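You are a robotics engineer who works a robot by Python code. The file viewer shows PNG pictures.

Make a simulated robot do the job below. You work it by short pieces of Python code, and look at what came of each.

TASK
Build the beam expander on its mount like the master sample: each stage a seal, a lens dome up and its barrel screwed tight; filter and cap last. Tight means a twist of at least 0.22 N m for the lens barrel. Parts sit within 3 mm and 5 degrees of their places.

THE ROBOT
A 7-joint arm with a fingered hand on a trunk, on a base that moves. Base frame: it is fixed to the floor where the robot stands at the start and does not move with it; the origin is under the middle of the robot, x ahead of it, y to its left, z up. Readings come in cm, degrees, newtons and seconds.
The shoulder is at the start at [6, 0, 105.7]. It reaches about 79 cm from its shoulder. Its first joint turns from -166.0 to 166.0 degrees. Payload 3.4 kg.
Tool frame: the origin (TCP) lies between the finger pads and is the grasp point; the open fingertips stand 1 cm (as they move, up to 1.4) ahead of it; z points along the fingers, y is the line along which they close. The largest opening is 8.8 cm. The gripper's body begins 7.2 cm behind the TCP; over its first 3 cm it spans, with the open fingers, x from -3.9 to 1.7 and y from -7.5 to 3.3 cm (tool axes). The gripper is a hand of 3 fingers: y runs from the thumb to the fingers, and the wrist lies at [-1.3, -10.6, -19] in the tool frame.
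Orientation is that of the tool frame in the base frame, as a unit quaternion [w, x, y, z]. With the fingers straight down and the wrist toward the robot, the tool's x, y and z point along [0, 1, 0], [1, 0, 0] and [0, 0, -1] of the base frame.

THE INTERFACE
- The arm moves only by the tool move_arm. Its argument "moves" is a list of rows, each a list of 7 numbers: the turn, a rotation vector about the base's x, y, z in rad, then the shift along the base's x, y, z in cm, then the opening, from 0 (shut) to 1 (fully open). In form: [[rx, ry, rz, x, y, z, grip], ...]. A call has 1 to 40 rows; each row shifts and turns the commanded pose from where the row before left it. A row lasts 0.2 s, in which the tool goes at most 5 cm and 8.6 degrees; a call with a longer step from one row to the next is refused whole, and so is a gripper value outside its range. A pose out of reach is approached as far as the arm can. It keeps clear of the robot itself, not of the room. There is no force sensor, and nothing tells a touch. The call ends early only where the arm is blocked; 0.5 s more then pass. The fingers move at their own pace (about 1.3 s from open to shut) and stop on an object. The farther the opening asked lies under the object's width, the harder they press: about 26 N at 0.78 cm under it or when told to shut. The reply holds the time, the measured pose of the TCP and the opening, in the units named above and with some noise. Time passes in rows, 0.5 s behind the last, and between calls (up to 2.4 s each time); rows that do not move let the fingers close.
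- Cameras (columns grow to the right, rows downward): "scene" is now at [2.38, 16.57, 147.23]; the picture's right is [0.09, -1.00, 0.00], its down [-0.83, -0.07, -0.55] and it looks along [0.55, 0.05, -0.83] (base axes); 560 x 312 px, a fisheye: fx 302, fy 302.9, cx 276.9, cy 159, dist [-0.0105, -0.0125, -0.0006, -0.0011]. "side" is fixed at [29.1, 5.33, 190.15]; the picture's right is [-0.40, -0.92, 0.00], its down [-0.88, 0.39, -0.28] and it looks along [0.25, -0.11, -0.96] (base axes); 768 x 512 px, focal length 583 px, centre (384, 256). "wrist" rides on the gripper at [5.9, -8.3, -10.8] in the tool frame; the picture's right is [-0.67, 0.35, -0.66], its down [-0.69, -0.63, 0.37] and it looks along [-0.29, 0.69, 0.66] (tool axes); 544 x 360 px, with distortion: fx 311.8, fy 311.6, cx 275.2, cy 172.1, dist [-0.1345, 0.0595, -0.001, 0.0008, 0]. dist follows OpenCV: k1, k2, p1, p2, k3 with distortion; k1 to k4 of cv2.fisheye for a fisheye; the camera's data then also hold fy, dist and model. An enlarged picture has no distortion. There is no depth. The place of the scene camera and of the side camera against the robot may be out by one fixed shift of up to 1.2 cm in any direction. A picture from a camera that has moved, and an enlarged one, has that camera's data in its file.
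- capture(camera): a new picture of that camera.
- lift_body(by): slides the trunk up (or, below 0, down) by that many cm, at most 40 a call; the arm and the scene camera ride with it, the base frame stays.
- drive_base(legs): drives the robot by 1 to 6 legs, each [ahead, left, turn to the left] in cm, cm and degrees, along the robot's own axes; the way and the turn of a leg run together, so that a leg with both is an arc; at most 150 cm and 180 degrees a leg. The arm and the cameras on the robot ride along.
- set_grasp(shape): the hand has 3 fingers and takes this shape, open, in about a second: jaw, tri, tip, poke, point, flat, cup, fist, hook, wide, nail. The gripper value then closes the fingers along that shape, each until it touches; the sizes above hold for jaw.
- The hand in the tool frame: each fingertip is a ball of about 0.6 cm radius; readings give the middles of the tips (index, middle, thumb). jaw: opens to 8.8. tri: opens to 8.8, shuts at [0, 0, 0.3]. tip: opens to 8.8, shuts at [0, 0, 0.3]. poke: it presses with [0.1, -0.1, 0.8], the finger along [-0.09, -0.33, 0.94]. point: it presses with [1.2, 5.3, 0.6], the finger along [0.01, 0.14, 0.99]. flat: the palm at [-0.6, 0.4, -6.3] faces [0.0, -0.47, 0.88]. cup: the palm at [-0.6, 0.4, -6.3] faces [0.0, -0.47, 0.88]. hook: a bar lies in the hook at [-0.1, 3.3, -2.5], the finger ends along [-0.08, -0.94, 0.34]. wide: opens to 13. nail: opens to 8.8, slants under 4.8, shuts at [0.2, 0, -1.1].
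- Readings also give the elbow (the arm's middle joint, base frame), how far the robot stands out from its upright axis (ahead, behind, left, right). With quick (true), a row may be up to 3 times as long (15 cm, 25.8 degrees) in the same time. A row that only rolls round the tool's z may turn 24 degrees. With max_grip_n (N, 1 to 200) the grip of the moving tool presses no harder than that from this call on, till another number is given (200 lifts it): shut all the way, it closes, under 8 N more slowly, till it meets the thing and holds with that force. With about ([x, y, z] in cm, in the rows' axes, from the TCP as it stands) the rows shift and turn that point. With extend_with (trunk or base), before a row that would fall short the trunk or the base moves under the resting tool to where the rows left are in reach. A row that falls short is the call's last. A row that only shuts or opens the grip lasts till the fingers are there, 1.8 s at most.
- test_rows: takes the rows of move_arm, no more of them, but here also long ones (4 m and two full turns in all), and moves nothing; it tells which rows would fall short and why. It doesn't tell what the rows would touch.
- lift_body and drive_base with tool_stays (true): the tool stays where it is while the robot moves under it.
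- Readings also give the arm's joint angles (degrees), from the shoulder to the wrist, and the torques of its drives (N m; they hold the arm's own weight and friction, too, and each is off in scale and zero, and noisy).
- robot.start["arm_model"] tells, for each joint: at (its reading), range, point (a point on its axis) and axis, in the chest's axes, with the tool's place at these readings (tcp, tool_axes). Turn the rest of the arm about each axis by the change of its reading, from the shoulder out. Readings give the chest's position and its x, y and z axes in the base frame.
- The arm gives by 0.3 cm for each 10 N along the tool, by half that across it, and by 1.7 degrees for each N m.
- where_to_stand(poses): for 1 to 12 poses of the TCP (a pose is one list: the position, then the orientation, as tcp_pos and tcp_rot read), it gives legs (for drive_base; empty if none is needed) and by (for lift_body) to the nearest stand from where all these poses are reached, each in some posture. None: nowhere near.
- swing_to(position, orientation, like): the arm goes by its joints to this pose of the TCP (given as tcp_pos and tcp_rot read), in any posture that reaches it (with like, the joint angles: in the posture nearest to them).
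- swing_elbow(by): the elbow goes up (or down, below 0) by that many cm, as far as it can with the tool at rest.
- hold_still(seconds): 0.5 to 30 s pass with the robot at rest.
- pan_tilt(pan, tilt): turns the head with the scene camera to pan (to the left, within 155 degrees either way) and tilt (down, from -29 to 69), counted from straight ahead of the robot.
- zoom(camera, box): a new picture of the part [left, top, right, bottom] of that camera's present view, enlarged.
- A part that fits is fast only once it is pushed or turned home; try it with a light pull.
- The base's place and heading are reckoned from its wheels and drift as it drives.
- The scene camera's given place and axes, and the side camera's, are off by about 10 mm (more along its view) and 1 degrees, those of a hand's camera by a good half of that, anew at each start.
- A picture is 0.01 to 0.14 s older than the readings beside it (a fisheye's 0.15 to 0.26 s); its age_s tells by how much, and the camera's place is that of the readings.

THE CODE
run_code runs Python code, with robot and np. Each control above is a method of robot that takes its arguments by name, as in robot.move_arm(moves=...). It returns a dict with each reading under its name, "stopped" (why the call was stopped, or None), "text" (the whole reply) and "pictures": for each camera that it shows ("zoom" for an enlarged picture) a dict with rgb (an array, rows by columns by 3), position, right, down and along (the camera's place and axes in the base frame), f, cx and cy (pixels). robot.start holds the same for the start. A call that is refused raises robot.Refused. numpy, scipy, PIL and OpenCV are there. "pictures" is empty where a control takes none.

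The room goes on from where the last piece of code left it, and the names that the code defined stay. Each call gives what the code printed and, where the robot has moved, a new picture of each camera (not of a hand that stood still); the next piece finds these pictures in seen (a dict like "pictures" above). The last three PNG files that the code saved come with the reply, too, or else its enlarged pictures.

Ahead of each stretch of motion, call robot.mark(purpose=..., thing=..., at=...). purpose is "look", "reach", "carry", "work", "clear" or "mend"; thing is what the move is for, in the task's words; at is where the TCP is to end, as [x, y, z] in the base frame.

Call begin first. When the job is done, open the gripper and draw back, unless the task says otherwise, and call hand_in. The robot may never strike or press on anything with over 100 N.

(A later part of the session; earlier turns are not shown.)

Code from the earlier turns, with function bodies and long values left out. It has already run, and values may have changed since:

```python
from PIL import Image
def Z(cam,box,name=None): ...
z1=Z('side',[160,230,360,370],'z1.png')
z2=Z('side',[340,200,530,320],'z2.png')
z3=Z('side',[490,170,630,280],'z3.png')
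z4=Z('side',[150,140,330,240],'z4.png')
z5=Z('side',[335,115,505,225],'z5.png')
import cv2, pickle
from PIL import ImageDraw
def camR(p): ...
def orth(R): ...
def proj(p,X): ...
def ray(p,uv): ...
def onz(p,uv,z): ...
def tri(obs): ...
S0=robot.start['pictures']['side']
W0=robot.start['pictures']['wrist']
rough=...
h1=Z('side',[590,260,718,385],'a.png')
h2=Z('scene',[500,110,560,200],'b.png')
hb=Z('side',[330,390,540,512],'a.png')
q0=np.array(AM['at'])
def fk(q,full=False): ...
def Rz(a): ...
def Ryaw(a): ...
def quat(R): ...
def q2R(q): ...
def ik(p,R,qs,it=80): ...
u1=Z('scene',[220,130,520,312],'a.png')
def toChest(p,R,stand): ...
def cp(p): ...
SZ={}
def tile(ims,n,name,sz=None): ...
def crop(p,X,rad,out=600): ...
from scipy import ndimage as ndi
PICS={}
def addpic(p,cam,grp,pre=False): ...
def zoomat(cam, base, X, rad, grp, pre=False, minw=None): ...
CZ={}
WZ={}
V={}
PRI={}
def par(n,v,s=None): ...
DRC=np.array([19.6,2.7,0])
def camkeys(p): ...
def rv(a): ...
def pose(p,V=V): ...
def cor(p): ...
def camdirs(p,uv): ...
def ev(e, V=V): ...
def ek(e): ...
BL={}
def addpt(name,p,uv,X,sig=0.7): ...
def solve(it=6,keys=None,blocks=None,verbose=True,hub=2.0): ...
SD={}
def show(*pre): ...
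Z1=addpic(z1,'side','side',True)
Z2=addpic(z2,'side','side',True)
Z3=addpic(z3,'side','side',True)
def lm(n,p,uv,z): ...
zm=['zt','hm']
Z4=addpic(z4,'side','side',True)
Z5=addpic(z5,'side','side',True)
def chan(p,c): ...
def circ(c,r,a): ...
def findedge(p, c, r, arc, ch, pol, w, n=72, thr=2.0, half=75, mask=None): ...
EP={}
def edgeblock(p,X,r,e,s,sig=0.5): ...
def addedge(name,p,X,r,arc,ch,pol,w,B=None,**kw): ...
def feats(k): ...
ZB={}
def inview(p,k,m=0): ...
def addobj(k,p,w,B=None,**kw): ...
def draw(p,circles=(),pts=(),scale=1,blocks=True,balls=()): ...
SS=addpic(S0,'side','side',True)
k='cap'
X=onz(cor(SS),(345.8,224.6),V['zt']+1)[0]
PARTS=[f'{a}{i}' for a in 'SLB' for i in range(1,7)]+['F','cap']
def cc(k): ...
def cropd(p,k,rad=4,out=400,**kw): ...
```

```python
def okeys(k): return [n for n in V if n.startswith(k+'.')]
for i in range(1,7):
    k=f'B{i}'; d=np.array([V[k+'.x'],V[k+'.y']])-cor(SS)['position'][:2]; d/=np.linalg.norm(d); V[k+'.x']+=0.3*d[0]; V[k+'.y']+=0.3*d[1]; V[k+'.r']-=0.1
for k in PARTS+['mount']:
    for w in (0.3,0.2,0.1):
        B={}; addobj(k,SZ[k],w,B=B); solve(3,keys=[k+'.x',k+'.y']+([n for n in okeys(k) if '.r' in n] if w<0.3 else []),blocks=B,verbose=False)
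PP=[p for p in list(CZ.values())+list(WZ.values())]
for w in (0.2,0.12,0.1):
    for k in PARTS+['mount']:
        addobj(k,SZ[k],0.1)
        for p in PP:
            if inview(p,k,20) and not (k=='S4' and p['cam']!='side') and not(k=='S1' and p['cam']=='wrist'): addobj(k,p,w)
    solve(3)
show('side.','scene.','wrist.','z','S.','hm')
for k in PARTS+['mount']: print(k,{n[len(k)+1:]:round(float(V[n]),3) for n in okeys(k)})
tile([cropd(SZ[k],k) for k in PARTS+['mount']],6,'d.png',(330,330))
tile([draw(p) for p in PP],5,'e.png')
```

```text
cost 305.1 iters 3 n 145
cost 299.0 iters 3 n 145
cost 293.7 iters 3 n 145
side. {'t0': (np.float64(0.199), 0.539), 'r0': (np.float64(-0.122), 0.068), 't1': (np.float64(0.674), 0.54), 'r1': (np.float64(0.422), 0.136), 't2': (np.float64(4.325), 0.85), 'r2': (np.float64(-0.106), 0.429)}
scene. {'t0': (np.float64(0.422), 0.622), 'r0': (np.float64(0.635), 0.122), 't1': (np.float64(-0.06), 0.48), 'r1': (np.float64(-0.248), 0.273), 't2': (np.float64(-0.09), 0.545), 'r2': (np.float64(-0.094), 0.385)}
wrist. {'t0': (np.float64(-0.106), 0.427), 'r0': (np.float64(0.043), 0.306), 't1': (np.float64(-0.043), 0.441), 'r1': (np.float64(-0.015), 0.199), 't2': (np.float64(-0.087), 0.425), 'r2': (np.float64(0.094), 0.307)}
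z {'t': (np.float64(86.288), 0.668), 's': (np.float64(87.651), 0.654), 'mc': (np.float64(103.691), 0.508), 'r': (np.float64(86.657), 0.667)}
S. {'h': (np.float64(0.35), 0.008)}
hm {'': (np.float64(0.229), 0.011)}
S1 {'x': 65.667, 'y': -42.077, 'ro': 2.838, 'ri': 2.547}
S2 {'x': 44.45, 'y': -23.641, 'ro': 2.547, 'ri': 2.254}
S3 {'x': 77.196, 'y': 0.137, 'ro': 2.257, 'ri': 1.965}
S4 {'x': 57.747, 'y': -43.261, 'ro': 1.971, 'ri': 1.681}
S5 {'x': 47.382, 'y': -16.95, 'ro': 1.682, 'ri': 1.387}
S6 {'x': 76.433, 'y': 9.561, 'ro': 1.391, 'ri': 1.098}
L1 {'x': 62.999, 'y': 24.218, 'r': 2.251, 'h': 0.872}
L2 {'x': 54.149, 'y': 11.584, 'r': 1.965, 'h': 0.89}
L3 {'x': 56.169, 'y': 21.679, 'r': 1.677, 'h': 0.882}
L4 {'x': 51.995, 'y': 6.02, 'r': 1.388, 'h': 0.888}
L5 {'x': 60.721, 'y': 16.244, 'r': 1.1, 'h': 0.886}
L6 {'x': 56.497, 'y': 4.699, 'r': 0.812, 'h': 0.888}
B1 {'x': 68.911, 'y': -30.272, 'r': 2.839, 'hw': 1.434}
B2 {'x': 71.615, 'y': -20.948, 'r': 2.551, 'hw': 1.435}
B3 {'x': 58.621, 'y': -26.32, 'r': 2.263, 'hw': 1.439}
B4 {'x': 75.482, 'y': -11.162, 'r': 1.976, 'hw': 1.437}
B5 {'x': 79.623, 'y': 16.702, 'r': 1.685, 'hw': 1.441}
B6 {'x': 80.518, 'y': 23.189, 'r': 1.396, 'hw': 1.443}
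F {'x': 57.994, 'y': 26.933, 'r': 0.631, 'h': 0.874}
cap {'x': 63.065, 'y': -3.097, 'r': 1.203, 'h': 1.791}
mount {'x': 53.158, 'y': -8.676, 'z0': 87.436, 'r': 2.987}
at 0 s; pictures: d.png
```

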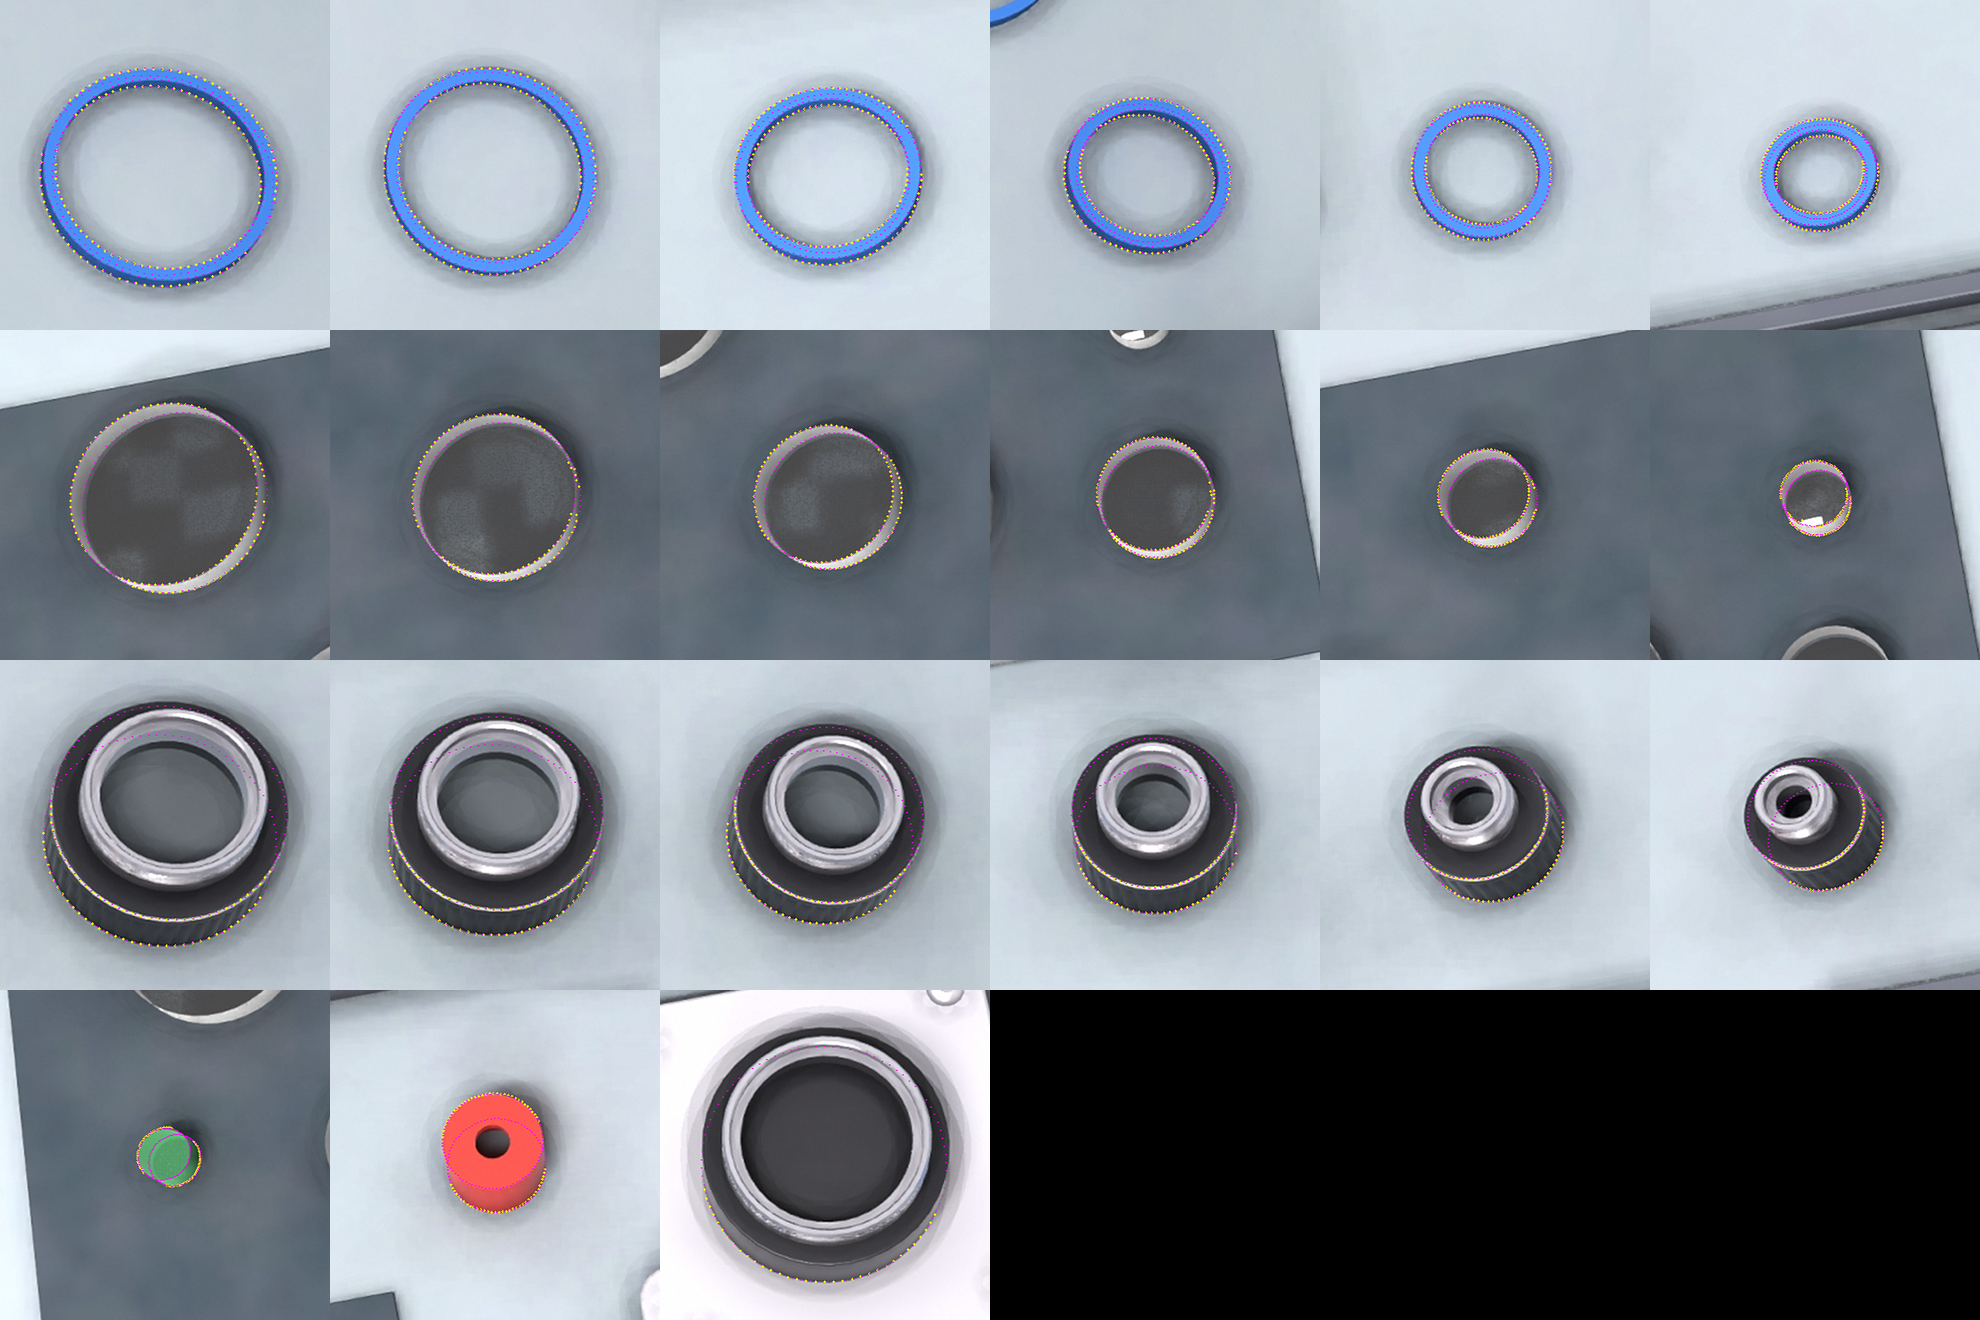

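```python
def edgeblock(p,X,r,e,s,sig=0.5):
    d=camdirs(p,e); ks=camkeys(p)+sum([ek(x) for x in list(X)+[r]],[]); sc=1/np.sqrt(max(1,len(e)/6))
    pos,M=pose(p,V); t0=(ev(X[2],V)-pos[2])/(d@M.T)[:,2]
    def fn(V):
        pos,M=pose(p,V); D=d@M.T; t=(ev(X[2],V)-pos[2])/D[:,2]
        return (np.hypot(pos[0]+D[:,0]*t-ev(X[0],V),pos[1]+D[:,1]*t-ev(X[1],V))-ev(r,V))*s*(t0/t)/sig*sc
    fn.sc=sc; fn.px=sig/sc
    return fn,list(dict.fromkeys(ks))
for w in (0.1,0.1):
    for k in PARTS+['mount']:
        addobj(k,SZ[k],0.1)
        for p in PP:
            if inview(p,k,20) and not (k=='S4' and p['cam']!='side') and not(k=='S1' and p['cam']=='wrist'): addobj(k,p,w)
    solve(5)
def show(*pre):
    for q in pre: print(q,{k[len(q):]:(round(float(V[k]),3),round(SD.get(k,0),3)) for k in V if k.startswith(q)})
show('side.','scene.','wrist.','z','S.','hm')
def showparts():
    for k in PARTS+['mount']: print(k,{n[len(k)+1:]:round(float(V[n]),3) for n in okeys(k)})
showparts()
def tipsW(r):
    R=q2R(r['tcp_rot']); return np.array(r['tcp_pos'])+np.array(r['fingertips'])@R.T
H1=addpic(h1,'side','side',True); H2=addpic(h2,'scene','c0',True); H3=addpic(Z('wrist',[260,130,340,200]),'wrist','w0',True); H4=addpic(Z('wrist',[190,290,270,360]),'wrist','w0',True)
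bs=[(t,0.6) for t in tipsW(robot.start)]
tile([draw(p,balls=bs) for p in (H1,H2,H3,H4)],2,'d.png')
```

```text
cost 293.4 iters 3 n 145
cost 292.0 iters 2 n 145
side. {'t0': (-0.918, 0.543), 'r0': (-0.113, 0.068), 't1': (-0.281, 0.546), 'r1': (0.414, 0.136), 't2': (1.48, 0.867), 'r2': (-0.107, 0.427)}
scene. {'t0': (-1.18, 0.63), 'r0': (0.64, 0.122), 't1': (-0.093, 0.484), 'r1': (-0.251, 0.273), 't2': (-1.325, 0.552), 'r2': (-0.096, 0.383)}
wrist. {'t0': (0.134, 0.428), 'r0': (0.044, 0.305), 't1': (0.202, 0.441), 'r1': (-0.01, 0.199), 't2': (0.064, 0.426), 'r2': (0.093, 0.306)}
z {'t': (84.249, 0.679), 's': (85.68, 0.665), 'mc': (102.534, 0.513), 'r': (84.637, 0.678)}
S. {'h': (0.367, 0.008)}
hm {'': (0.241, 0.012)}
S1 {'x': 68.087, 'y': -43.481, 'ro': 2.982, 'ri': 2.676}
S2 {'x': 45.793, 'y': -24.111, 'ro': 2.676, 'ri': 2.368}
S3 {'x': 80.2, 'y': 0.873, 'ro': 2.372, 'ri': 2.065}
S4 {'x': 59.765, 'y': -44.724, 'ro': 2.071, 'ri': 1.766}
S5 {'x': 48.873, 'y': -17.081, 'ro': 1.767, 'ri': 1.457}
S6 {'x': 79.397, 'y': 10.775, 'ro': 1.462, 'ri': 1.154}
L1 {'x': 65.281, 'y': 26.173, 'r': 2.366, 'h': 0.917}
L2 {'x': 55.982, 'y': 12.899, 'r': 2.064, 'h': 0.935}
L3 {'x': 58.104, 'y': 23.506, 'r': 1.762, 'h': 0.926}
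L4 {'x': 53.719, 'y': 7.053, 'r': 1.459, 'h': 0.933}
L5 {'x': 62.888, 'y': 17.795, 'r': 1.156, 'h': 0.931}
L6 {'x': 58.45, 'y': 5.665, 'r': 0.853, 'h': 0.933}
B1 {'x': 71.494, 'y': -31.078, 'r': 2.983, 'hw': 1.506}
B2 {'x': 74.336, 'y': -21.281, 'r': 2.681, 'hw': 1.508}
B3 {'x': 60.682, 'y': -26.925, 'r': 2.378, 'hw': 1.511}
B4 {'x': 78.399, 'y': -10.999, 'r': 2.076, 'hw': 1.51}
B5 {'x': 82.749, 'y': 18.278, 'r': 1.771, 'hw': 1.513}
B6 {'x': 83.69, 'y': 25.095, 'r': 1.467, 'hw': 1.514}
F {'x': 60.022, 'y': 29.026, 'r': 0.663, 'h': 0.918}
cap {'x': 65.351, 'y': -2.526, 'r': 1.264, 'h': 1.882}
mount {'x': 54.941, 'y': -8.387, 'z0': 85.455, 'r': 3.138}
at 0 s; pictures: d.png
```

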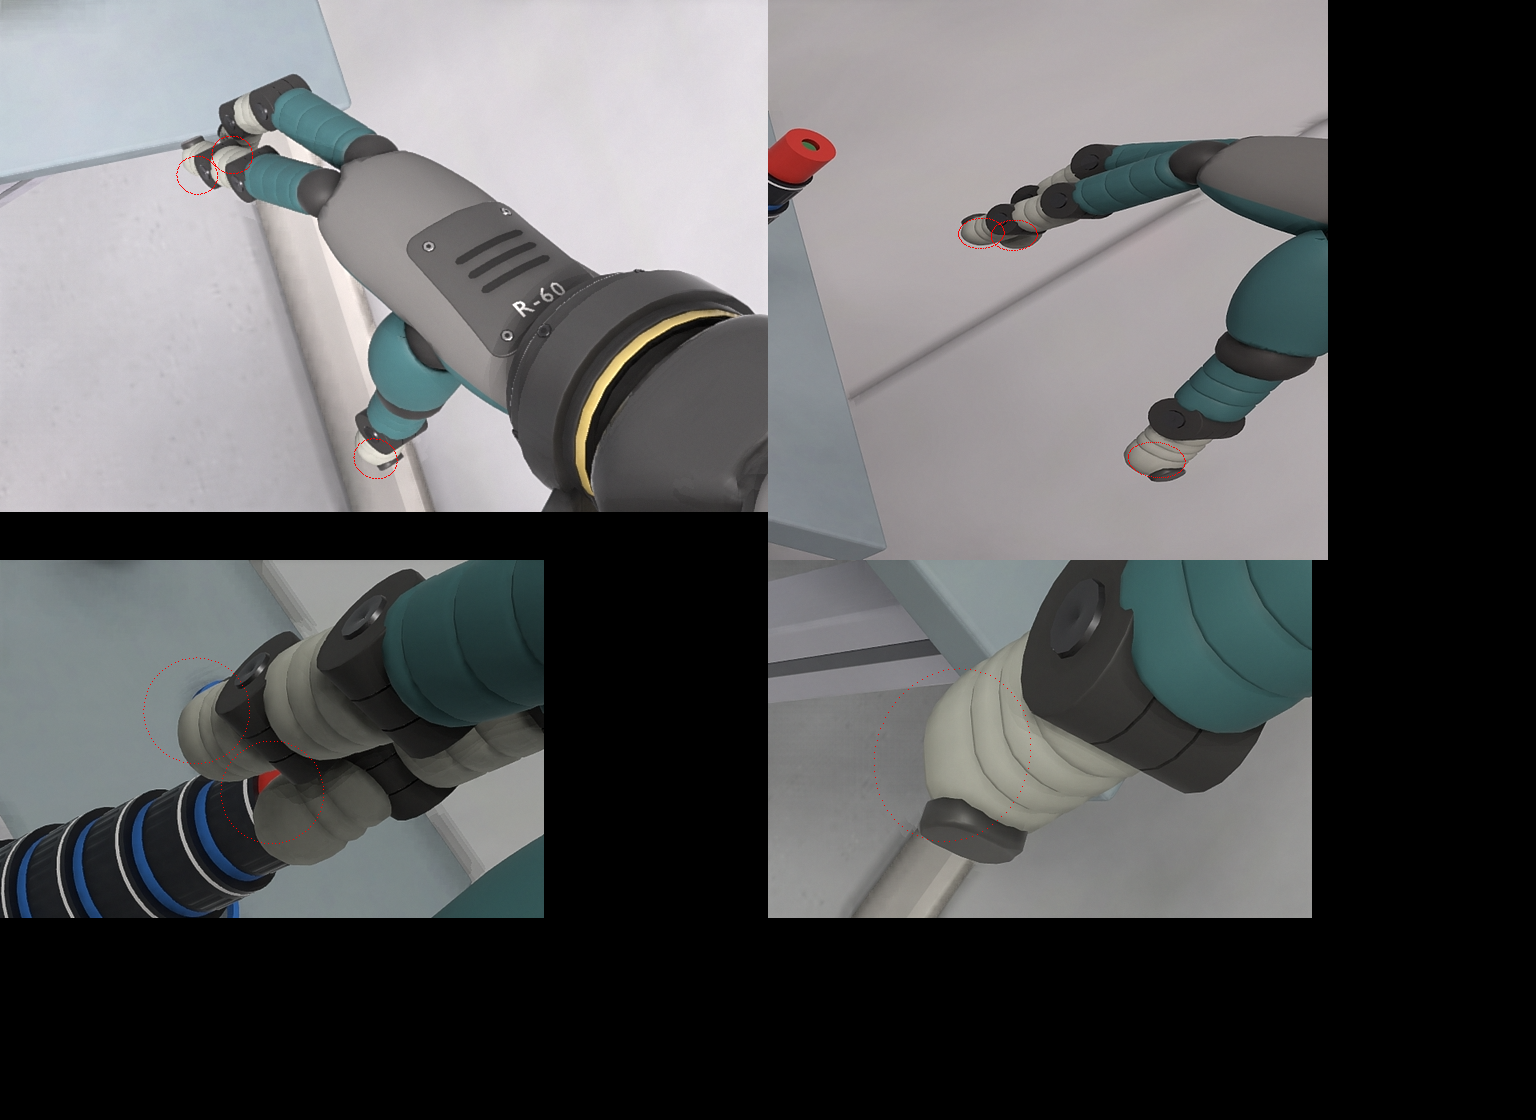

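```python
TC=np.array([5.9,-8.3,-10.8])
def toolpose_from_cam(p):
    # tool pose implied by a wrist picture's nominal camera pose
    R=orth(camR(p)).T@RTC.T; return p['position']-R@TC,R
RTC=q2R(robot.start['tcp_rot']).T@orth(camR(W0)).T
print(RTC.T, q2R(robot.start['tcp_rot']).T@(W0['position']-robot.start['tcp_pos']))
def addball(name,p,uv,tip,tcp,R,grp,sig=3.0):
    # centre of a tip's ball, picked by eye; tip in the tool frame
    d=camdirs(p,uv)[0]; n=d[:2]/d[2]; f=p['f']; X0=tcp+R@np.array(tip)
    ks=camkeys(p)
    if p['pre'] : ks+=['drv0','drv1','drv2']
    def fn(V):
        X=X0
        if p['cam']=='wrist':
            q=dict(p); q['grp']='none'; q['pre']=False; pos,M=pose(q,V)
        else:
            q=dict(p); 
            if grp=='w0': q['pre']=False
            pos,M=pose(q,V)
        Y=(X-pos)@M; return (Y[:2]/Y[2]-n)*f/sig
    BL[(name,p['id'])]=(fn,list(dict.fromkeys(ks)))
ft=robot.start['fingertips']; tw,Rw=toolpose_from_cam(W0)
addball('ti',H3,(227,173),ft[0],tw,Rw,'w0',6); addball('tm',H3,(305,254),ft[1],tw,Rw,'w0',6); addball('tt',H4,(229,184),ft[2],tw,Rw,'w0',8)
addball('ti',H1,(201,157),ft[0],tw,Rw,'w0',4); addball('tt',H1,(376,445),ft[2],tw,Rw,'w0',4)
addball('ti',H2,(213,231),ft[0],tw,Rw,'w0',3); addball('tt',H2,(386,456),ft[2],tw,Rw,'w0',3)
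solve(6); show('side.','scene.','wrist.','z'); print({k:np.round(f(V),1).tolist() for k,(f,ks) in BL.items() if k[0][0]=='t'})
showparts()
q=cor(SS)
E=onz(q,[(163,382),(645,290),(145,164),(581,88)],V['zt']); print(E)
d=E[0]-E[1]; print('table angle',np.degrees(np.arctan2(-d[0],d[1])))
U1=addpic(u1,'scene','c0',True); HB=addpic(hb,'side','side',True)
X,_=tri([(cor(HB),(600,299)),(cor(U1),(283,308))]); print('trunk corner',X,_)
print(onz(cor(U1),[(85,289),(200,297)],X[2]))
```

```text
[[-0.66901978  0.34801914 -0.6567307 ]
 [-0.68606807 -0.62902209  0.36557052]
 [-0.28587258  0.69513588  0.65959304]] [  5.81  -8.25 -11.  ]
cost 294.5 iters 4 n 145
side. {'t0': (-0.682, 0.253), 'r0': (-0.12, 0.067), 't1': (0.384, 0.225), 'r1': (0.283, 0.103), 't2': (1.607, 0.501), 'r2': (-0.534, 0.296)}
scene. {'t0': (-0.907, 0.363), 'r0': (0.638, 0.122), 't1': (0.206, 0.23), 'r1': (-0.501, 0.208), 't2': (-1.694, 0.283), 'r2': (-0.461, 0.279)}
wrist. {'t0': (0.065, 0.049), 'r0': (0.362, 0.22), 't1': (0.051, 0.079), 'r1': (-0.224, 0.15), 't2': (-0.47, 0.107), 'r2': (-0.204, 0.218)}
z {'t': (85.101, 0.275), 's': (86.517, 0.267), 'mc': (103.181, 0.171), 'r': (85.485, 0.281)}
{('ti', 44): [-0.2, -0.2], ('tm', 44): [-1.1, -0.5], ('tt', 45): [0.5, 0.2], ('ti', 42): [-0.0, 0.3], ('tt', 42): [0.5, -0.4], ('ti', 43): [0.3, -0.2], ('tt', 43): [0.2, 0.1]}
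S1 {'x': 67.385, 'y': -42.587, 'ro': 2.948, 'ri': 2.646}
S2 {'x': 45.193, 'y': -23.609, 'ro': 2.646, 'ri': 2.342}
S3 {'x': 79.023, 'y': 1.361, 'ro': 2.345, 'ri': 2.042}
S4 {'x': 59.167, 'y': -43.881, 'ro': 2.047, 'ri': 1.746}
S5 {'x': 48.185, 'y': -16.634, 'ro': 1.747, 'ri': 1.441}
S6 {'x': 78.154, 'y': 11.147, 'ro': 1.445, 'ri': 1.141}
L1 {'x': 64.077, 'y': 26.265, 'r': 2.339, 'h': 0.907}
L2 {'x': 54.985, 'y': 13.066, 'r': 2.041, 'h': 0.925}
L3 {'x': 57.001, 'y': 23.572, 'r': 1.743, 'h': 0.916}
L4 {'x': 52.792, 'y': 7.267, 'r': 1.443, 'h': 0.923}
L5 {'x': 61.775, 'y': 17.962, 'r': 1.143, 'h': 0.921}
L6 {'x': 57.48, 'y': 5.932, 'r': 0.844, 'h': 0.923}
B1 {'x': 70.66, 'y': -30.299, 'r': 2.949, 'hw': 1.49}
B2 {'x': 73.394, 'y': -20.59, 'r': 2.651, 'hw': 1.491}
B3 {'x': 59.937, 'y': -26.276, 'r': 2.351, 'hw': 1.494}
B4 {'x': 77.333, 'y': -10.392, 'r': 2.053, 'hw': 1.493}
B5 {'x': 81.412, 'y': 18.592, 'r': 1.751, 'hw': 1.496}
B6 {'x': 82.29, 'y': 25.341, 'r': 1.451, 'hw': 1.497}
F {'x': 58.856, 'y': 29.046, 'r': 0.656, 'h': 0.908}
cap {'x': 64.367, 'y': -2.114, 'r': 1.25, 'h': 1.86}
mount {'x': 54.118, 'y': -7.991, 'z0': 86.293, 'r': 3.103}
[[ 50.50249113  37.74884192  85.10124061]
 [ 31.7869717  -47.62837044  85.10124061]
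 [ 91.3594259   28.6476846   85.10124061]
 [ 73.1609343  -56.88987641  85.10124061]]
table angle -12.364224982094774
trunk corner [17.31534963 -9.70216602 89.71124823] [0.7240976971134383, 0.7240976971134474]
[[16.73700341 18.45988961 89.71124823]
 [17.26646713  1.52139034 89.71124823]]
at 0 s; pictures: none, as the robot has not moved
```

```python
stand=(17.7,3.6,-12.4,105.69)
def Pk(k,dz=0): return np.array([V[k+'.x'],V[k+'.y'],ev(ZB[k])+dz])
def sweep(p,yaws,qs,stand):
    out=[]; q=qs
    for y in yaws:
        pc,Rc=toChest(p,Ryaw(y),stand); q,e=ik(pc,Rc,q); out.append((y,q.round(0).tolist(),round(e,2)))
    return out
for z in (90,101):
    p=np.array([V['mount.x'],V['mount.y'],z])
    o=sweep(p,[-20]+list(range(0,200,30)),q0,stand)
    for a in o: print(z,a)
    o=sweep(p,[-20]+list(range(-30,-240,-30)),q0,stand)
    for a in o: print(z,a)
for k,y in [('S1',-46),('B6',20),('B5',15),('S4',-60),('B1',-35)]:
    print(k,sweep(Pk(k,1),[y],q0,stand))
```

```text
90 (-20, [10.0, -5.0, 1.0, 147.0, 18.0, 3.0, -19.0], np.float64(1.02))
90 (0, [-52.0, -10.0, -69.0, 147.0, 64.0, 10.0, -92.0], np.float64(0.05))
90 (30, [-87.0, -14.0, -109.0, 137.0, 44.0, 30.0, -104.0], np.float64(0.01))
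90 (60, [-101.0, -27.0, -121.0, 124.0, 20.0, 47.0, -109.0], np.float64(0.01))
90 (90, [-112.0, -37.0, -124.0, 111.0, 3.0, 64.0, -118.0], np.float64(0.0))
90 (120, [-121.0, -44.0, -124.0, 102.0, -10.0, 80.0, -130.0], np.float64(0.0))
90 (150, [-129.0, -48.0, -122.0, 98.0, -23.0, 91.0, -146.0], np.float64(0.0))
90 (180, [-134.0, -48.0, -119.0, 100.0, -36.0, 97.0, -163.0], np.float64(0.0))
90 (-20, [10.0, -5.0, 1.0, 147.0, 18.0, 3.0, -19.0], np.float64(1.02))
90 (-30, [65.0, -10.0, 60.0, 147.0, -9.0, 4.0, 23.0], np.float64(1.04))
90 (-60, [81.0, -33.0, 86.0, 145.0, 7.0, 16.0, 51.0], np.float64(0.0))
90 (-90, [91.0, -48.0, 94.0, 133.0, 18.0, 39.0, 71.0], np.float64(0.0))
90 (-120, [102.0, -58.0, 98.0, 120.0, 24.0, 63.0, 90.0], np.float64(0.0))
90 (-150, [115.0, -64.0, 100.0, 108.0, 31.0, 83.0, 109.0], np.float64(0.0))
90 (-180, [126.0, -67.0, 101.0, 100.0, 39.0, 99.0, 128.0], np.float64(0.0))
90 (-210, [135.0, -68.0, 101.0, 98.0, 50.0, 109.0, 149.0], np.float64(0.0))
101 (-20, [18.0, -25.0, 7.0, 141.0, 10.0, 27.0, -10.0], np.float64(0.0))
101 (0, [0.0, -22.0, -15.0, 138.0, 21.0, 31.0, -44.0], np.float64(0.0))
101 (30, [-15.0, -13.0, -36.0, 129.0, 34.0, 49.0, -84.0], np.float64(0.0))
101 (60, [-20.0, 2.0, -45.0, 117.0, 40.0, 73.0, -114.0], np.float64(0.0))
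101 (90, [-18.0, 15.0, -44.0, 104.0, 38.0, 91.0, -138.0], np.float64(0.0))
101 (120, [-17.0, 23.0, -39.0, 95.0, 29.0, 102.0, -159.0], np.float64(0.0))
101 (150, [2.0, 22.0, -7.0, 91.0, 8.0, 104.0, -172.0], np.float64(0.01))
101 (180, [46.0, 33.0, 61.0, 93.0, -25.0, 109.0, -172.0], np.float64(0.0))
101 (-20, [18.0, -25.0, 7.0, 141.0, 10.0, 27.0, -10.0], np.float64(0.0))
101 (-30, [27.0, -26.0, 19.0, 141.0, 4.0, 27.0, 8.0], np.float64(0.01))
101 (-60, [52.0, -31.0, 50.0, 136.0, -4.0, 38.0, 49.0], np.float64(0.0))
101 (-90, [73.0, -34.0, 72.0, 126.0, -4.0, 56.0, 78.0], np.float64(0.01))
101 (-120, [94.0, -39.0, 87.0, 113.0, 2.0, 75.0, 97.0], np.float64(0.0))
101 (-150, [112.0, -45.0, 95.0, 101.0, 12.0, 93.0, 114.0], np.float64(0.0))
101 (-180, [125.0, -51.0, 97.0, 93.0, 24.0, 108.0, 132.0], np.float64(0.0))
101 (-210, [136.0, -46.0, 103.0, 91.0, 33.0, 115.0, 159.0], np.float64(0.0))
S1 [(-46, [11.0, 64.0, -45.0, 64.0, 66.0, 34.0, -36.0], np.float64(0.0))]
B6 [(20, [-29.0, 57.0, 6.0, 63.0, -10.0, 24.0, 7.0], np.float64(0.0))]
B5 [(15, [-27.0, 49.0, -1.0, 76.0, 3.0, 18.0, -3.0], np.float64(0.0))]
S4 [(-60, [9.0, 56.0, -46.0, 82.0, 66.0, 26.0, -34.0], np.float64(0.0))]
B1 [(-35, [-1.0, 49.0, -34.0, 86.0, 64.0, 23.0, -47.0], np.float64(0.0))]
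at 0 s; pictures: none, as the robot has not moved
```

```python
LOG=[]
def rd(r):
    LOG.append({k:v for k,v in r.items() if k not in('pictures',)})
    print({k:r.get(k) for k in ['stopped','time','tcp_pos','tcp_rot','gripper_width','fingertips','joint angles','joint torques','elbow','chest position']})
    return r
robot.mark(purpose='reach',thing='first seal',at=[float(x) for x in Pk('S1',0.9)])
r=rd(robot.drive_base(legs=[[16.7,5.5,-12.4]])); print(r['text'])
r=rd(robot.lift_body(by=-9,tool_stays=True)); print(r['text']); rA=r
```

```text
{'stopped': None, 'time': 1.8, 'tcp_pos': [38.06, -29.13, 115.04], 'tcp_rot': [0.001, 0.779, 0.627, 0.0], 'gripper_width': 8.76, 'fingertips': [[0.53, 4.89, 0.23], [-0.88, 5.02, 0.36], [-0.03, -5.01, 0.11]], 'joint angles': [8.8, -14.7, -51.6, 100.8, 21.7, 70.7, -65.4], 'joint torques': [0.07, -1.84, 0.99, -4.87, 0.41, -0.19, 0.05], 'elbow': [18.48, 1.84, 131.64], 'chest position': [17.58, 3.73, 105.67]}
time: 1.8
tcp_pos: [38.06, -29.13, 115.04]
tcp_rot: [0.001, 0.779, 0.627, 0.0]
gripper_width: 8.76
shape: jaw
fingertips: [[0.53, 4.89, 0.23], [-0.88, 5.02, 0.36], [-0.03, -5.01, 0.11]]
joint angles: [8.8, -14.7, -51.6, 100.8, 21.7, 70.7, -65.4]
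joint torques: [0.07, -1.84, 0.99, -4.87, 0.41, -0.19, 0.05]
elbow: [18.48, 1.84, 131.64]
trunk travel left (down, up): [-53.0, 6.0]
robot x, y, heading: [18.0, 3.91, -12.4]
stands out: [33.4, 27.9, 26.9, 33.7]
chest position: [17.58, 3.73, 105.67]
chest axes: [[0.9765, -0.2154, 0.0007], [0.2154, 0.9765, -0.0002], [-0.0006, 0.0003, 1.0]]
head pan, tilt: [5.0, 56.6]
{'stopped': None, 'time': 3.7, 'tcp_pos': [38.05, -29.09, 115.09], 'tcp_rot': [0.001, 0.779, 0.627, 0.0], 'gripper_width': 8.76, 'fingertips': [[0.53, 4.89, 0.23], [-0.88, 5.02, 0.36], [-0.03, -5.01, 0.11]], 'joint angles': [7.1, -8.1, -55.2, 80.2, 25.9, 86.5, -60.6], 'joint torques': [0.13, -2.52, 0.66, -4.37, 0.37, -0.3, 0.09], 'elbow': [20.96, 0.52, 123.19], 'chest position': [17.58, 3.69, 96.95]}
time: 3.7
tcp_pos: [38.05, -29.09, 115.09]
tcp_rot: [0.001, 0.779, 0.627, 0.0]
gripper_width: 8.76
shape: jaw
fingertips: [[0.53, 4.89, 0.23], [-0.88, 5.02, 0.36], [-0.03, -5.01, 0.11]]
joint angles: [7.1, -8.1, -55.2, 80.2, 25.9, 86.5, -60.6]
joint torques: [0.13, -2.52, 0.66, -4.37, 0.37, -0.3, 0.09]
elbow: [20.96, 0.52, 123.19]
trunk travel left (down, up): [-44.0, 15.0]
robot x, y, heading: [17.98, 3.91, -12.4]
stands out: [33.4, 27.9, 26.9, 33.8]
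chest position: [17.58, 3.69, 96.95]
chest axes: [[0.9766, -0.2152, 0.0008], [0.2152, 0.9766, -0.0002], [-0.0008, 0.0003, 1.0]]
head pan, tilt: [5.0, 56.6]
at 4 s; pictures: scene, wrist, side
```

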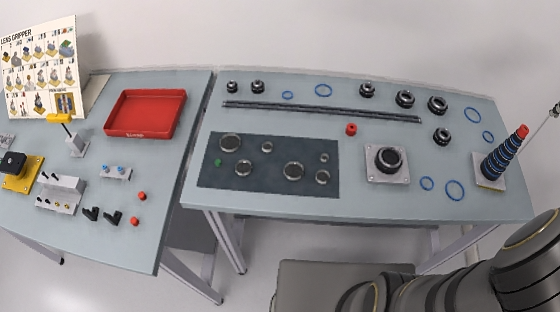

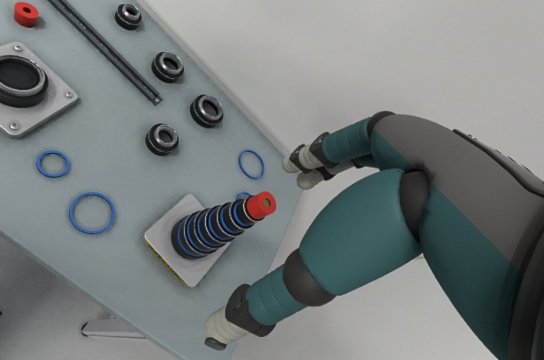

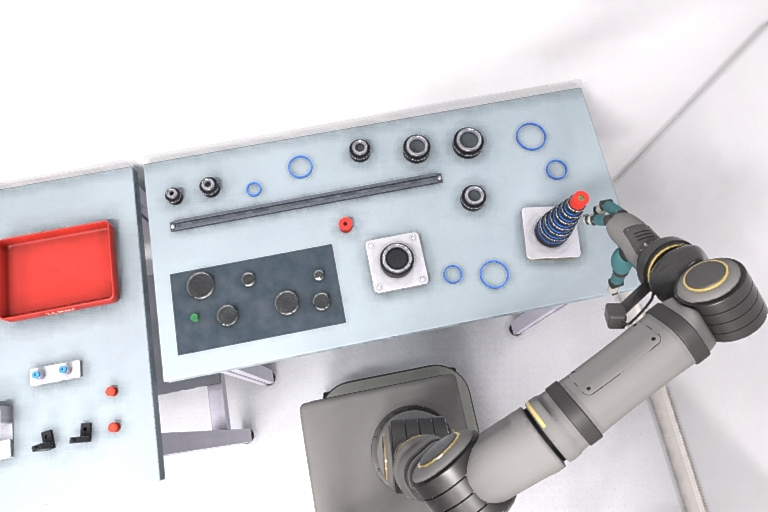

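```python
for i,s in enumerate((0.6,0.6,0.6)): PRI[f'drv{i}']=(0,s)
DRC[:]=[17.6,3.7,0]
def full(cam,grp):
    p=addpic(robot.capture(camera=cam)['pictures'][cam],cam,grp,cam=='side'); camkeys(p); return p
def zo(base,X,rad):
    q=cor(base); X=np.array(X,float); v=X-q['position']; v/=np.linalg.norm(v); e1=np.cross(v,[0.01,0.02,1]); e1/=np.linalg.norm(e1); e2=np.cross(v,e1); a=np.linspace(0,6.28,16)
    u=proj(q,X+rad*(np.cos(a)[:,None]*e1+np.sin(a)[:,None]*e2)); H,Wd=base['rgb'].shape[:2]
    b=[max(0,u[:,0].min()),max(0,u[:,1].min()),min(Wd,u[:,0].max()),min(H,u[:,1].max())]
    return addpic(Z(base['cam'],[int(round(x)) for x in b]),base['cam'],base['grp'],base['pre'])
def rad(k): return V.get(k+'.ro',V.get(k+'.r'))
def zobj(base,k): return zo(base,Pk(k,0.8),rad(k)+1.5)
def refine(pairs,ws=(0.5,0.25,0.12),keys=None):
    for w in ws:
        B={}
        for k,p in pairs:
            if w>0.3 and k[0] in 'BLm': continue
            addobj(k,p,w,B=B)
        if w>0.2:
            ks=keys or sorted({n for k,p in pairs for n in camkeys(p) if n.startswith(p['grp']+'.')})
            old={n:PRI[n] for n in ks if n in PRI}
            for n in old: PRI[n]=(old[n][0],old[n][1]*10)
            solve(4,keys=ks,blocks=B,verbose=False); PRI.update(old)
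    BL.update(B)
    return B
def rms(B): return {f'{n}@{i}':round(float(np.sqrt(np.mean(f(V)**2))*getattr(f,'px',1)),2) for (n,i),(f,ks) in B.items()}
W1=full('wrist','w1'); C1=full('scene','c1')
pw=[(k,zobj(W1,k)) for k in ['S1','S2','S5','cap','B1','B2','B3','B4','mount']]
pc=[(k,zobj(C1,k)) for k in ['S1','S2','S3','S5','S6','cap','B1','B2','B3','B4','B5','B6','L1','L2','L3','L4','L5','L6','F','mount']]
Bw=refine(pw); Bc=refine(pc)
solve(6); show('side.','scene.','wrist.','z','drv','w0.','w1.','c0.','c1.')
print(rms(Bw)); print(rms(Bc))
print(toolpose_from_cam(W1)[0], rA['tcp_pos'])
tile([draw(p) for k,p in pw],3,'d.png')
```

```text
cost 432.1 iters 3 n 157
side. {'t0': (-0.587, 0.203), 'r0': (-0.131, 0.052), 't1': (0.405, 0.202), 'r1': (0.222, 0.093), 't2': (1.617, 0.402), 'r2': (-0.565, 0.291)}
scene. {'t0': (-0.889, 0.3), 'r0': (0.634, 0.087), 't1': (0.266, 0.219), 'r1': (-0.53, 0.187), 't2': (-1.728, 0.223), 'r2': (-0.464, 0.262)}
wrist. {'t0': (0.05, 0.044), 'r0': (0.395, 0.208), 't1': (0.064, 0.076), 'r1': (-0.163, 0.132), 't2': (-0.446, 0.101), 'r2': (-0.23, 0.207)}
z {'t': (85.119, 0.223), 's': (86.537, 0.217), 'mc': (103.187, 0.151), 'r': (85.505, 0.231)}
drv {'0': (0.431, 0.088), '1': (0.09, 0.083), '2': (-0.065, 0.093)}
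w0. {'t0': (-0.027, 0.047), 'r0': (0.024, 0.083), 't1': (-0.02, 0.046), 'r1': (0.027, 0.082), 't2': (0.042, 0.042), 'r2': (-0.013, 0.093)}
w1. {'t0': (0.021, 0.055), 'r0': (-0.075, 0.083), 't1': (-0.023, 0.052), 'r1': (-0.046, 0.083), 't2': (-0.017, 0.042), 'r2': (-0.024, 0.097)}
c0. {'t0': (0.027, 0.054), 'r0': (0.003, 0.085), 't1': (-0.015, 0.052), 'r1': (-0.011, 0.085), 't2': (0.014, 0.05), 'r2': (0.036, 0.096)}
c1. {'t0': (-0.025, 0.055), 'r0': (0.001, 0.085), 't1': (0.022, 0.052), 'r1': (0.008, 0.085), 't2': (-0.011, 0.05), 'r2': (-0.028, 0.096)}
{'S1:of@50': 0.23, 'S1:on@50': 0.54, 'S1:if@50': 0.3, 'S1:in@50': 0.3, 'S2:of@51': 0.33, 'S2:on@51': 0.38, 'S2:if@51': 0.28, 'S2:in@51': 0.7, 'S5:of@52': 0.36, 'S5:on@52': 0.51, 'S5:if@52': 0.29, 'S5:in@52': 0.67, 'cap:of@53': 0.14, 'cap:on@53': 0.24, 'B1:on@54': 0.16, 'B1:wl@54': 0.17, 'B2:on@55': 0.15, 'B2:wl@55': 0.22, 'B3:on@56': 0.16, 'B3:wl@56': 0.14, 'B4:on@57': 0.18, 'B4:wl@57': 0.13, 'mount:on@58': 0.17}
{'S1:of@59': 0.08, 'S1:on@59': 0.34, 'S1:if@59': 0.23, 'S1:in@59': 0.3, 'S2:of@60': 0.15, 'S2:on@60': 0.42, 'S2:if@60': 0.35, 'S2:in@60': 0.14, 'S3:of@61': 0.1, 'S3:on@61': 0.3, 'S3:if@61': 0.29, 'S3:in@61': 0.22, 'S5:of@62': 0.11, 'S5:on@62': 0.31, 'S5:if@62': 0.44, 'S5:in@62': 0.18, 'S6:of@63': 0.1, 'S6:on@63': 0.29, 'S6:if@63': 0.3, 'S6:in@63': 0.29, 'cap:of@64': 0.09, 'cap:on@64': 0.2, 'B1:on@65': 0.17, 'B1:wl@65': 0.06, 'B2:on@66': 0.17, 'B2:wl@66': 0.11, 'B3:on@67': 0.19, 'B3:wl@67': 0.1, 'B4:on@68': 0.16, 'B4:wl@68': 0.08, 'B5:on@69': 0.16, 'B5:wl@69': 0.08, 'B6:on@70': 0.16, 'B6:wl@70': 0.08, 'L1:of@71': 0.23, 'L1:on@71': 0.23, 'L1:in@71': 0.25, 'L2:of@72': 0.09, 'L2:on@72': 0.38, 'L2:in@72': 0.23, 'L3:of@73': 0.1, 'L3:on@73': 0.24, 'L3:in@73': 0.23, 'L4:of@74': 0.12, 'L4:on@74': 0.21, 'L4:in@74': 0.32, 'L5:of@75':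 0.09, 'L5:on@75': 0.5, 'L5:in@75': 0.32, 'L6:of@76': 0.09, 'L6:on@76': 0.24, 'L6:in@76': 0.31, 'F:of@77': 0.14, 'F:on@77': 0.37, 'mount:on@78': 0.17}
[ 38.06669106 -29.24733209 115.17313735] [38.05, -29.09, 115.09]
at 4 s; pictures: d.png
```

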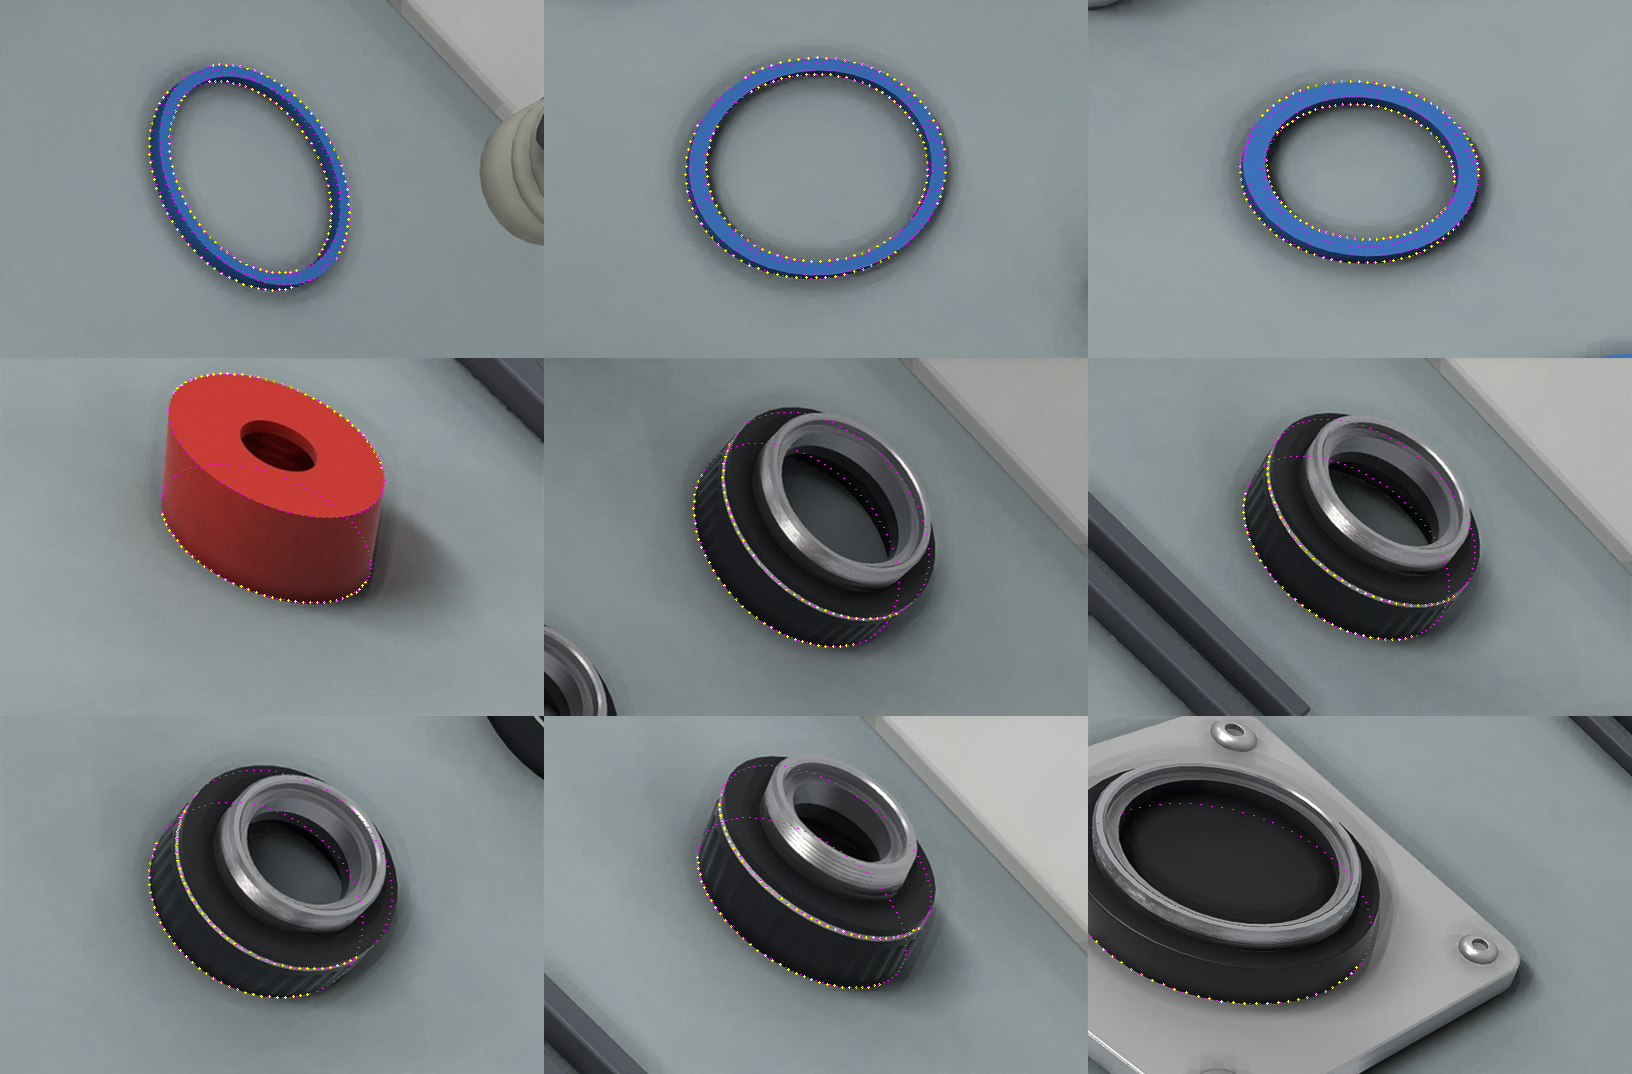

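```python
par('ma.x',V['mc.x']); par('ma.y',V['mc.y'])
MW=zo(W1,[V['mc.x'],V['mc.y'],91],5.5); MW2=zo(W1,[V['mc.x'],V['mc.y'],99],5); MC=zo(C1,[V['mc.x'],V['mc.y'],95],10)
cs=[]
for i in range(1,7):
    par(f'ma.w{i}',89.7+2.25*(i-1)); cs.append(([V['ma.x'],V['ma.y'],V[f'ma.w{i}']],V[f'B{i}.r']))
par('ma.top',V['zmc']); cs.append(([V['ma.x'],V['ma.y'],V['ma.top']],V['cap.r']))
for w in (0.5,0.2,0.1):
    B={}
    for p in (MW,MW2,MC,Z3,WZ['ms']):
        for i in range(1,7): addedge(f'ma:w{i}',p,['ma.x','ma.y',f'ma.w{i}'],f'B{i}.r','near','lum',0,w,B=B,half=60)
        if p is not WZ['ms']: addedge('ma:top',p,['ma.x','ma.y','ma.top'],'cap.r','far','red',-1,w,B=B)
    solve(4,keys=okeys('ma'),blocks=B)
show('ma.'); print(rms(B))
tile([draw(p,scale=2) for p in (MW,MW2)]+[draw(MC,scale=1)],2,'d.png')
```

```text
cost 102.2 iters 4 n 9
cost 76.9 iters 2 n 9
cost 34.0 iters 2 n 9
ma. {'x': (48.566, 0.004), 'y': (-36.471, 0.004), 'w1': (90.03, 0.01), 'w2': (92.239, 0.009), 'w3': (94.435, 0.009), 'w4': (96.636, 0.008), 'w5': (98.829, 0.007), 'w6': (101.027, 0.007), 'top': (103.185, 0.007)}
{'ma:w1@79': 0.08, 'ma:w2@79': 0.11, 'ma:w3@79': 0.1, 'ma:w4@79': 0.13, 'ma:w5@79': 0.14, 'ma:w6@79': 0.14, 'ma:top@79': 0.22, 'ma:w1@80': 0.13, 'ma:w2@80': 0.16, 'ma:w3@80': 0.14, 'ma:w4@80': 0.15, 'ma:w5@80': 0.12, 'ma:w6@80': 0.13, 'ma:top@80': 0.36, 'ma:w1@81': 0.09, 'ma:w2@81': 0.12, 'ma:w3@81': 0.13, 'ma:w4@81': 0.16, 'ma:w5@81': 0.14, 'ma:w6@81': 0.16, 'ma:top@81': 0.17, 'ma:w1@38': 0.15, 'ma:w2@38': 0.16, 'ma:w3@38': 0.2, 'ma:w4@38': 0.23, 'ma:w5@38': 0.32, 'ma:w6@38': 0.39, 'ma:top@38': 0.39, 'ma:w1@34': 0.15, 'ma:w2@34': 0.17, 'ma:w3@34': 0.2, 'ma:w4@34': 0.23, 'ma:w5@34': 0.27, 'ma:w6@34': 0.38}
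at 4 s; pictures: none, as the robot has not moved
```

```python
def polar(p,cx,cy,name=None):
    pass
def fitcirc(k,obs,z0,r0,ws=(0.15,0.08,0.06),tag='t'):
    par(tag+'.z',z0); par(tag+'.r',r0); V[tag+'.z']=z0; V[tag+'.r']=r0
    for w in ws:
        B={}
        for n,(p,arc,ch,pol) in enumerate(obs): addedge(f'{tag}{n}',p,[k+'.x',k+'.y',tag+'.z'],tag+'.r',arc,ch,pol,w,B=B)
        solve(4,keys=[tag+'.z',tag+'.r'],blocks=B,verbose=False)
    print(tag,'z-zt',round(V[tag+'.z']-V['zt'],3),'r',round(V[tag+'.r'],3),rms(B))
    for key in B: EP.pop(key,None)
    return ([V[k+'.x'],V[k+'.y'],V[tag+'.z']],V[tag+'.r'])
mw=dict(pw)['mount']; mc=dict(pc)['mount']; zt=V['zt']
cs=[([V['mount.x'],V['mount.y'],zt+z],r) for z,r in[(3.07,3.1),(3.85,2.55)]]
tile([cropd(p,[V['mount.x'],V['mount.y'],zt+3],3.6,900,circles=cs,blocks=False,scale=2) for p in (mw,WZ['m'],mc,SZ['mount'])],2,'d.png')
```

```text
at 4 s; pictures: d.png
```

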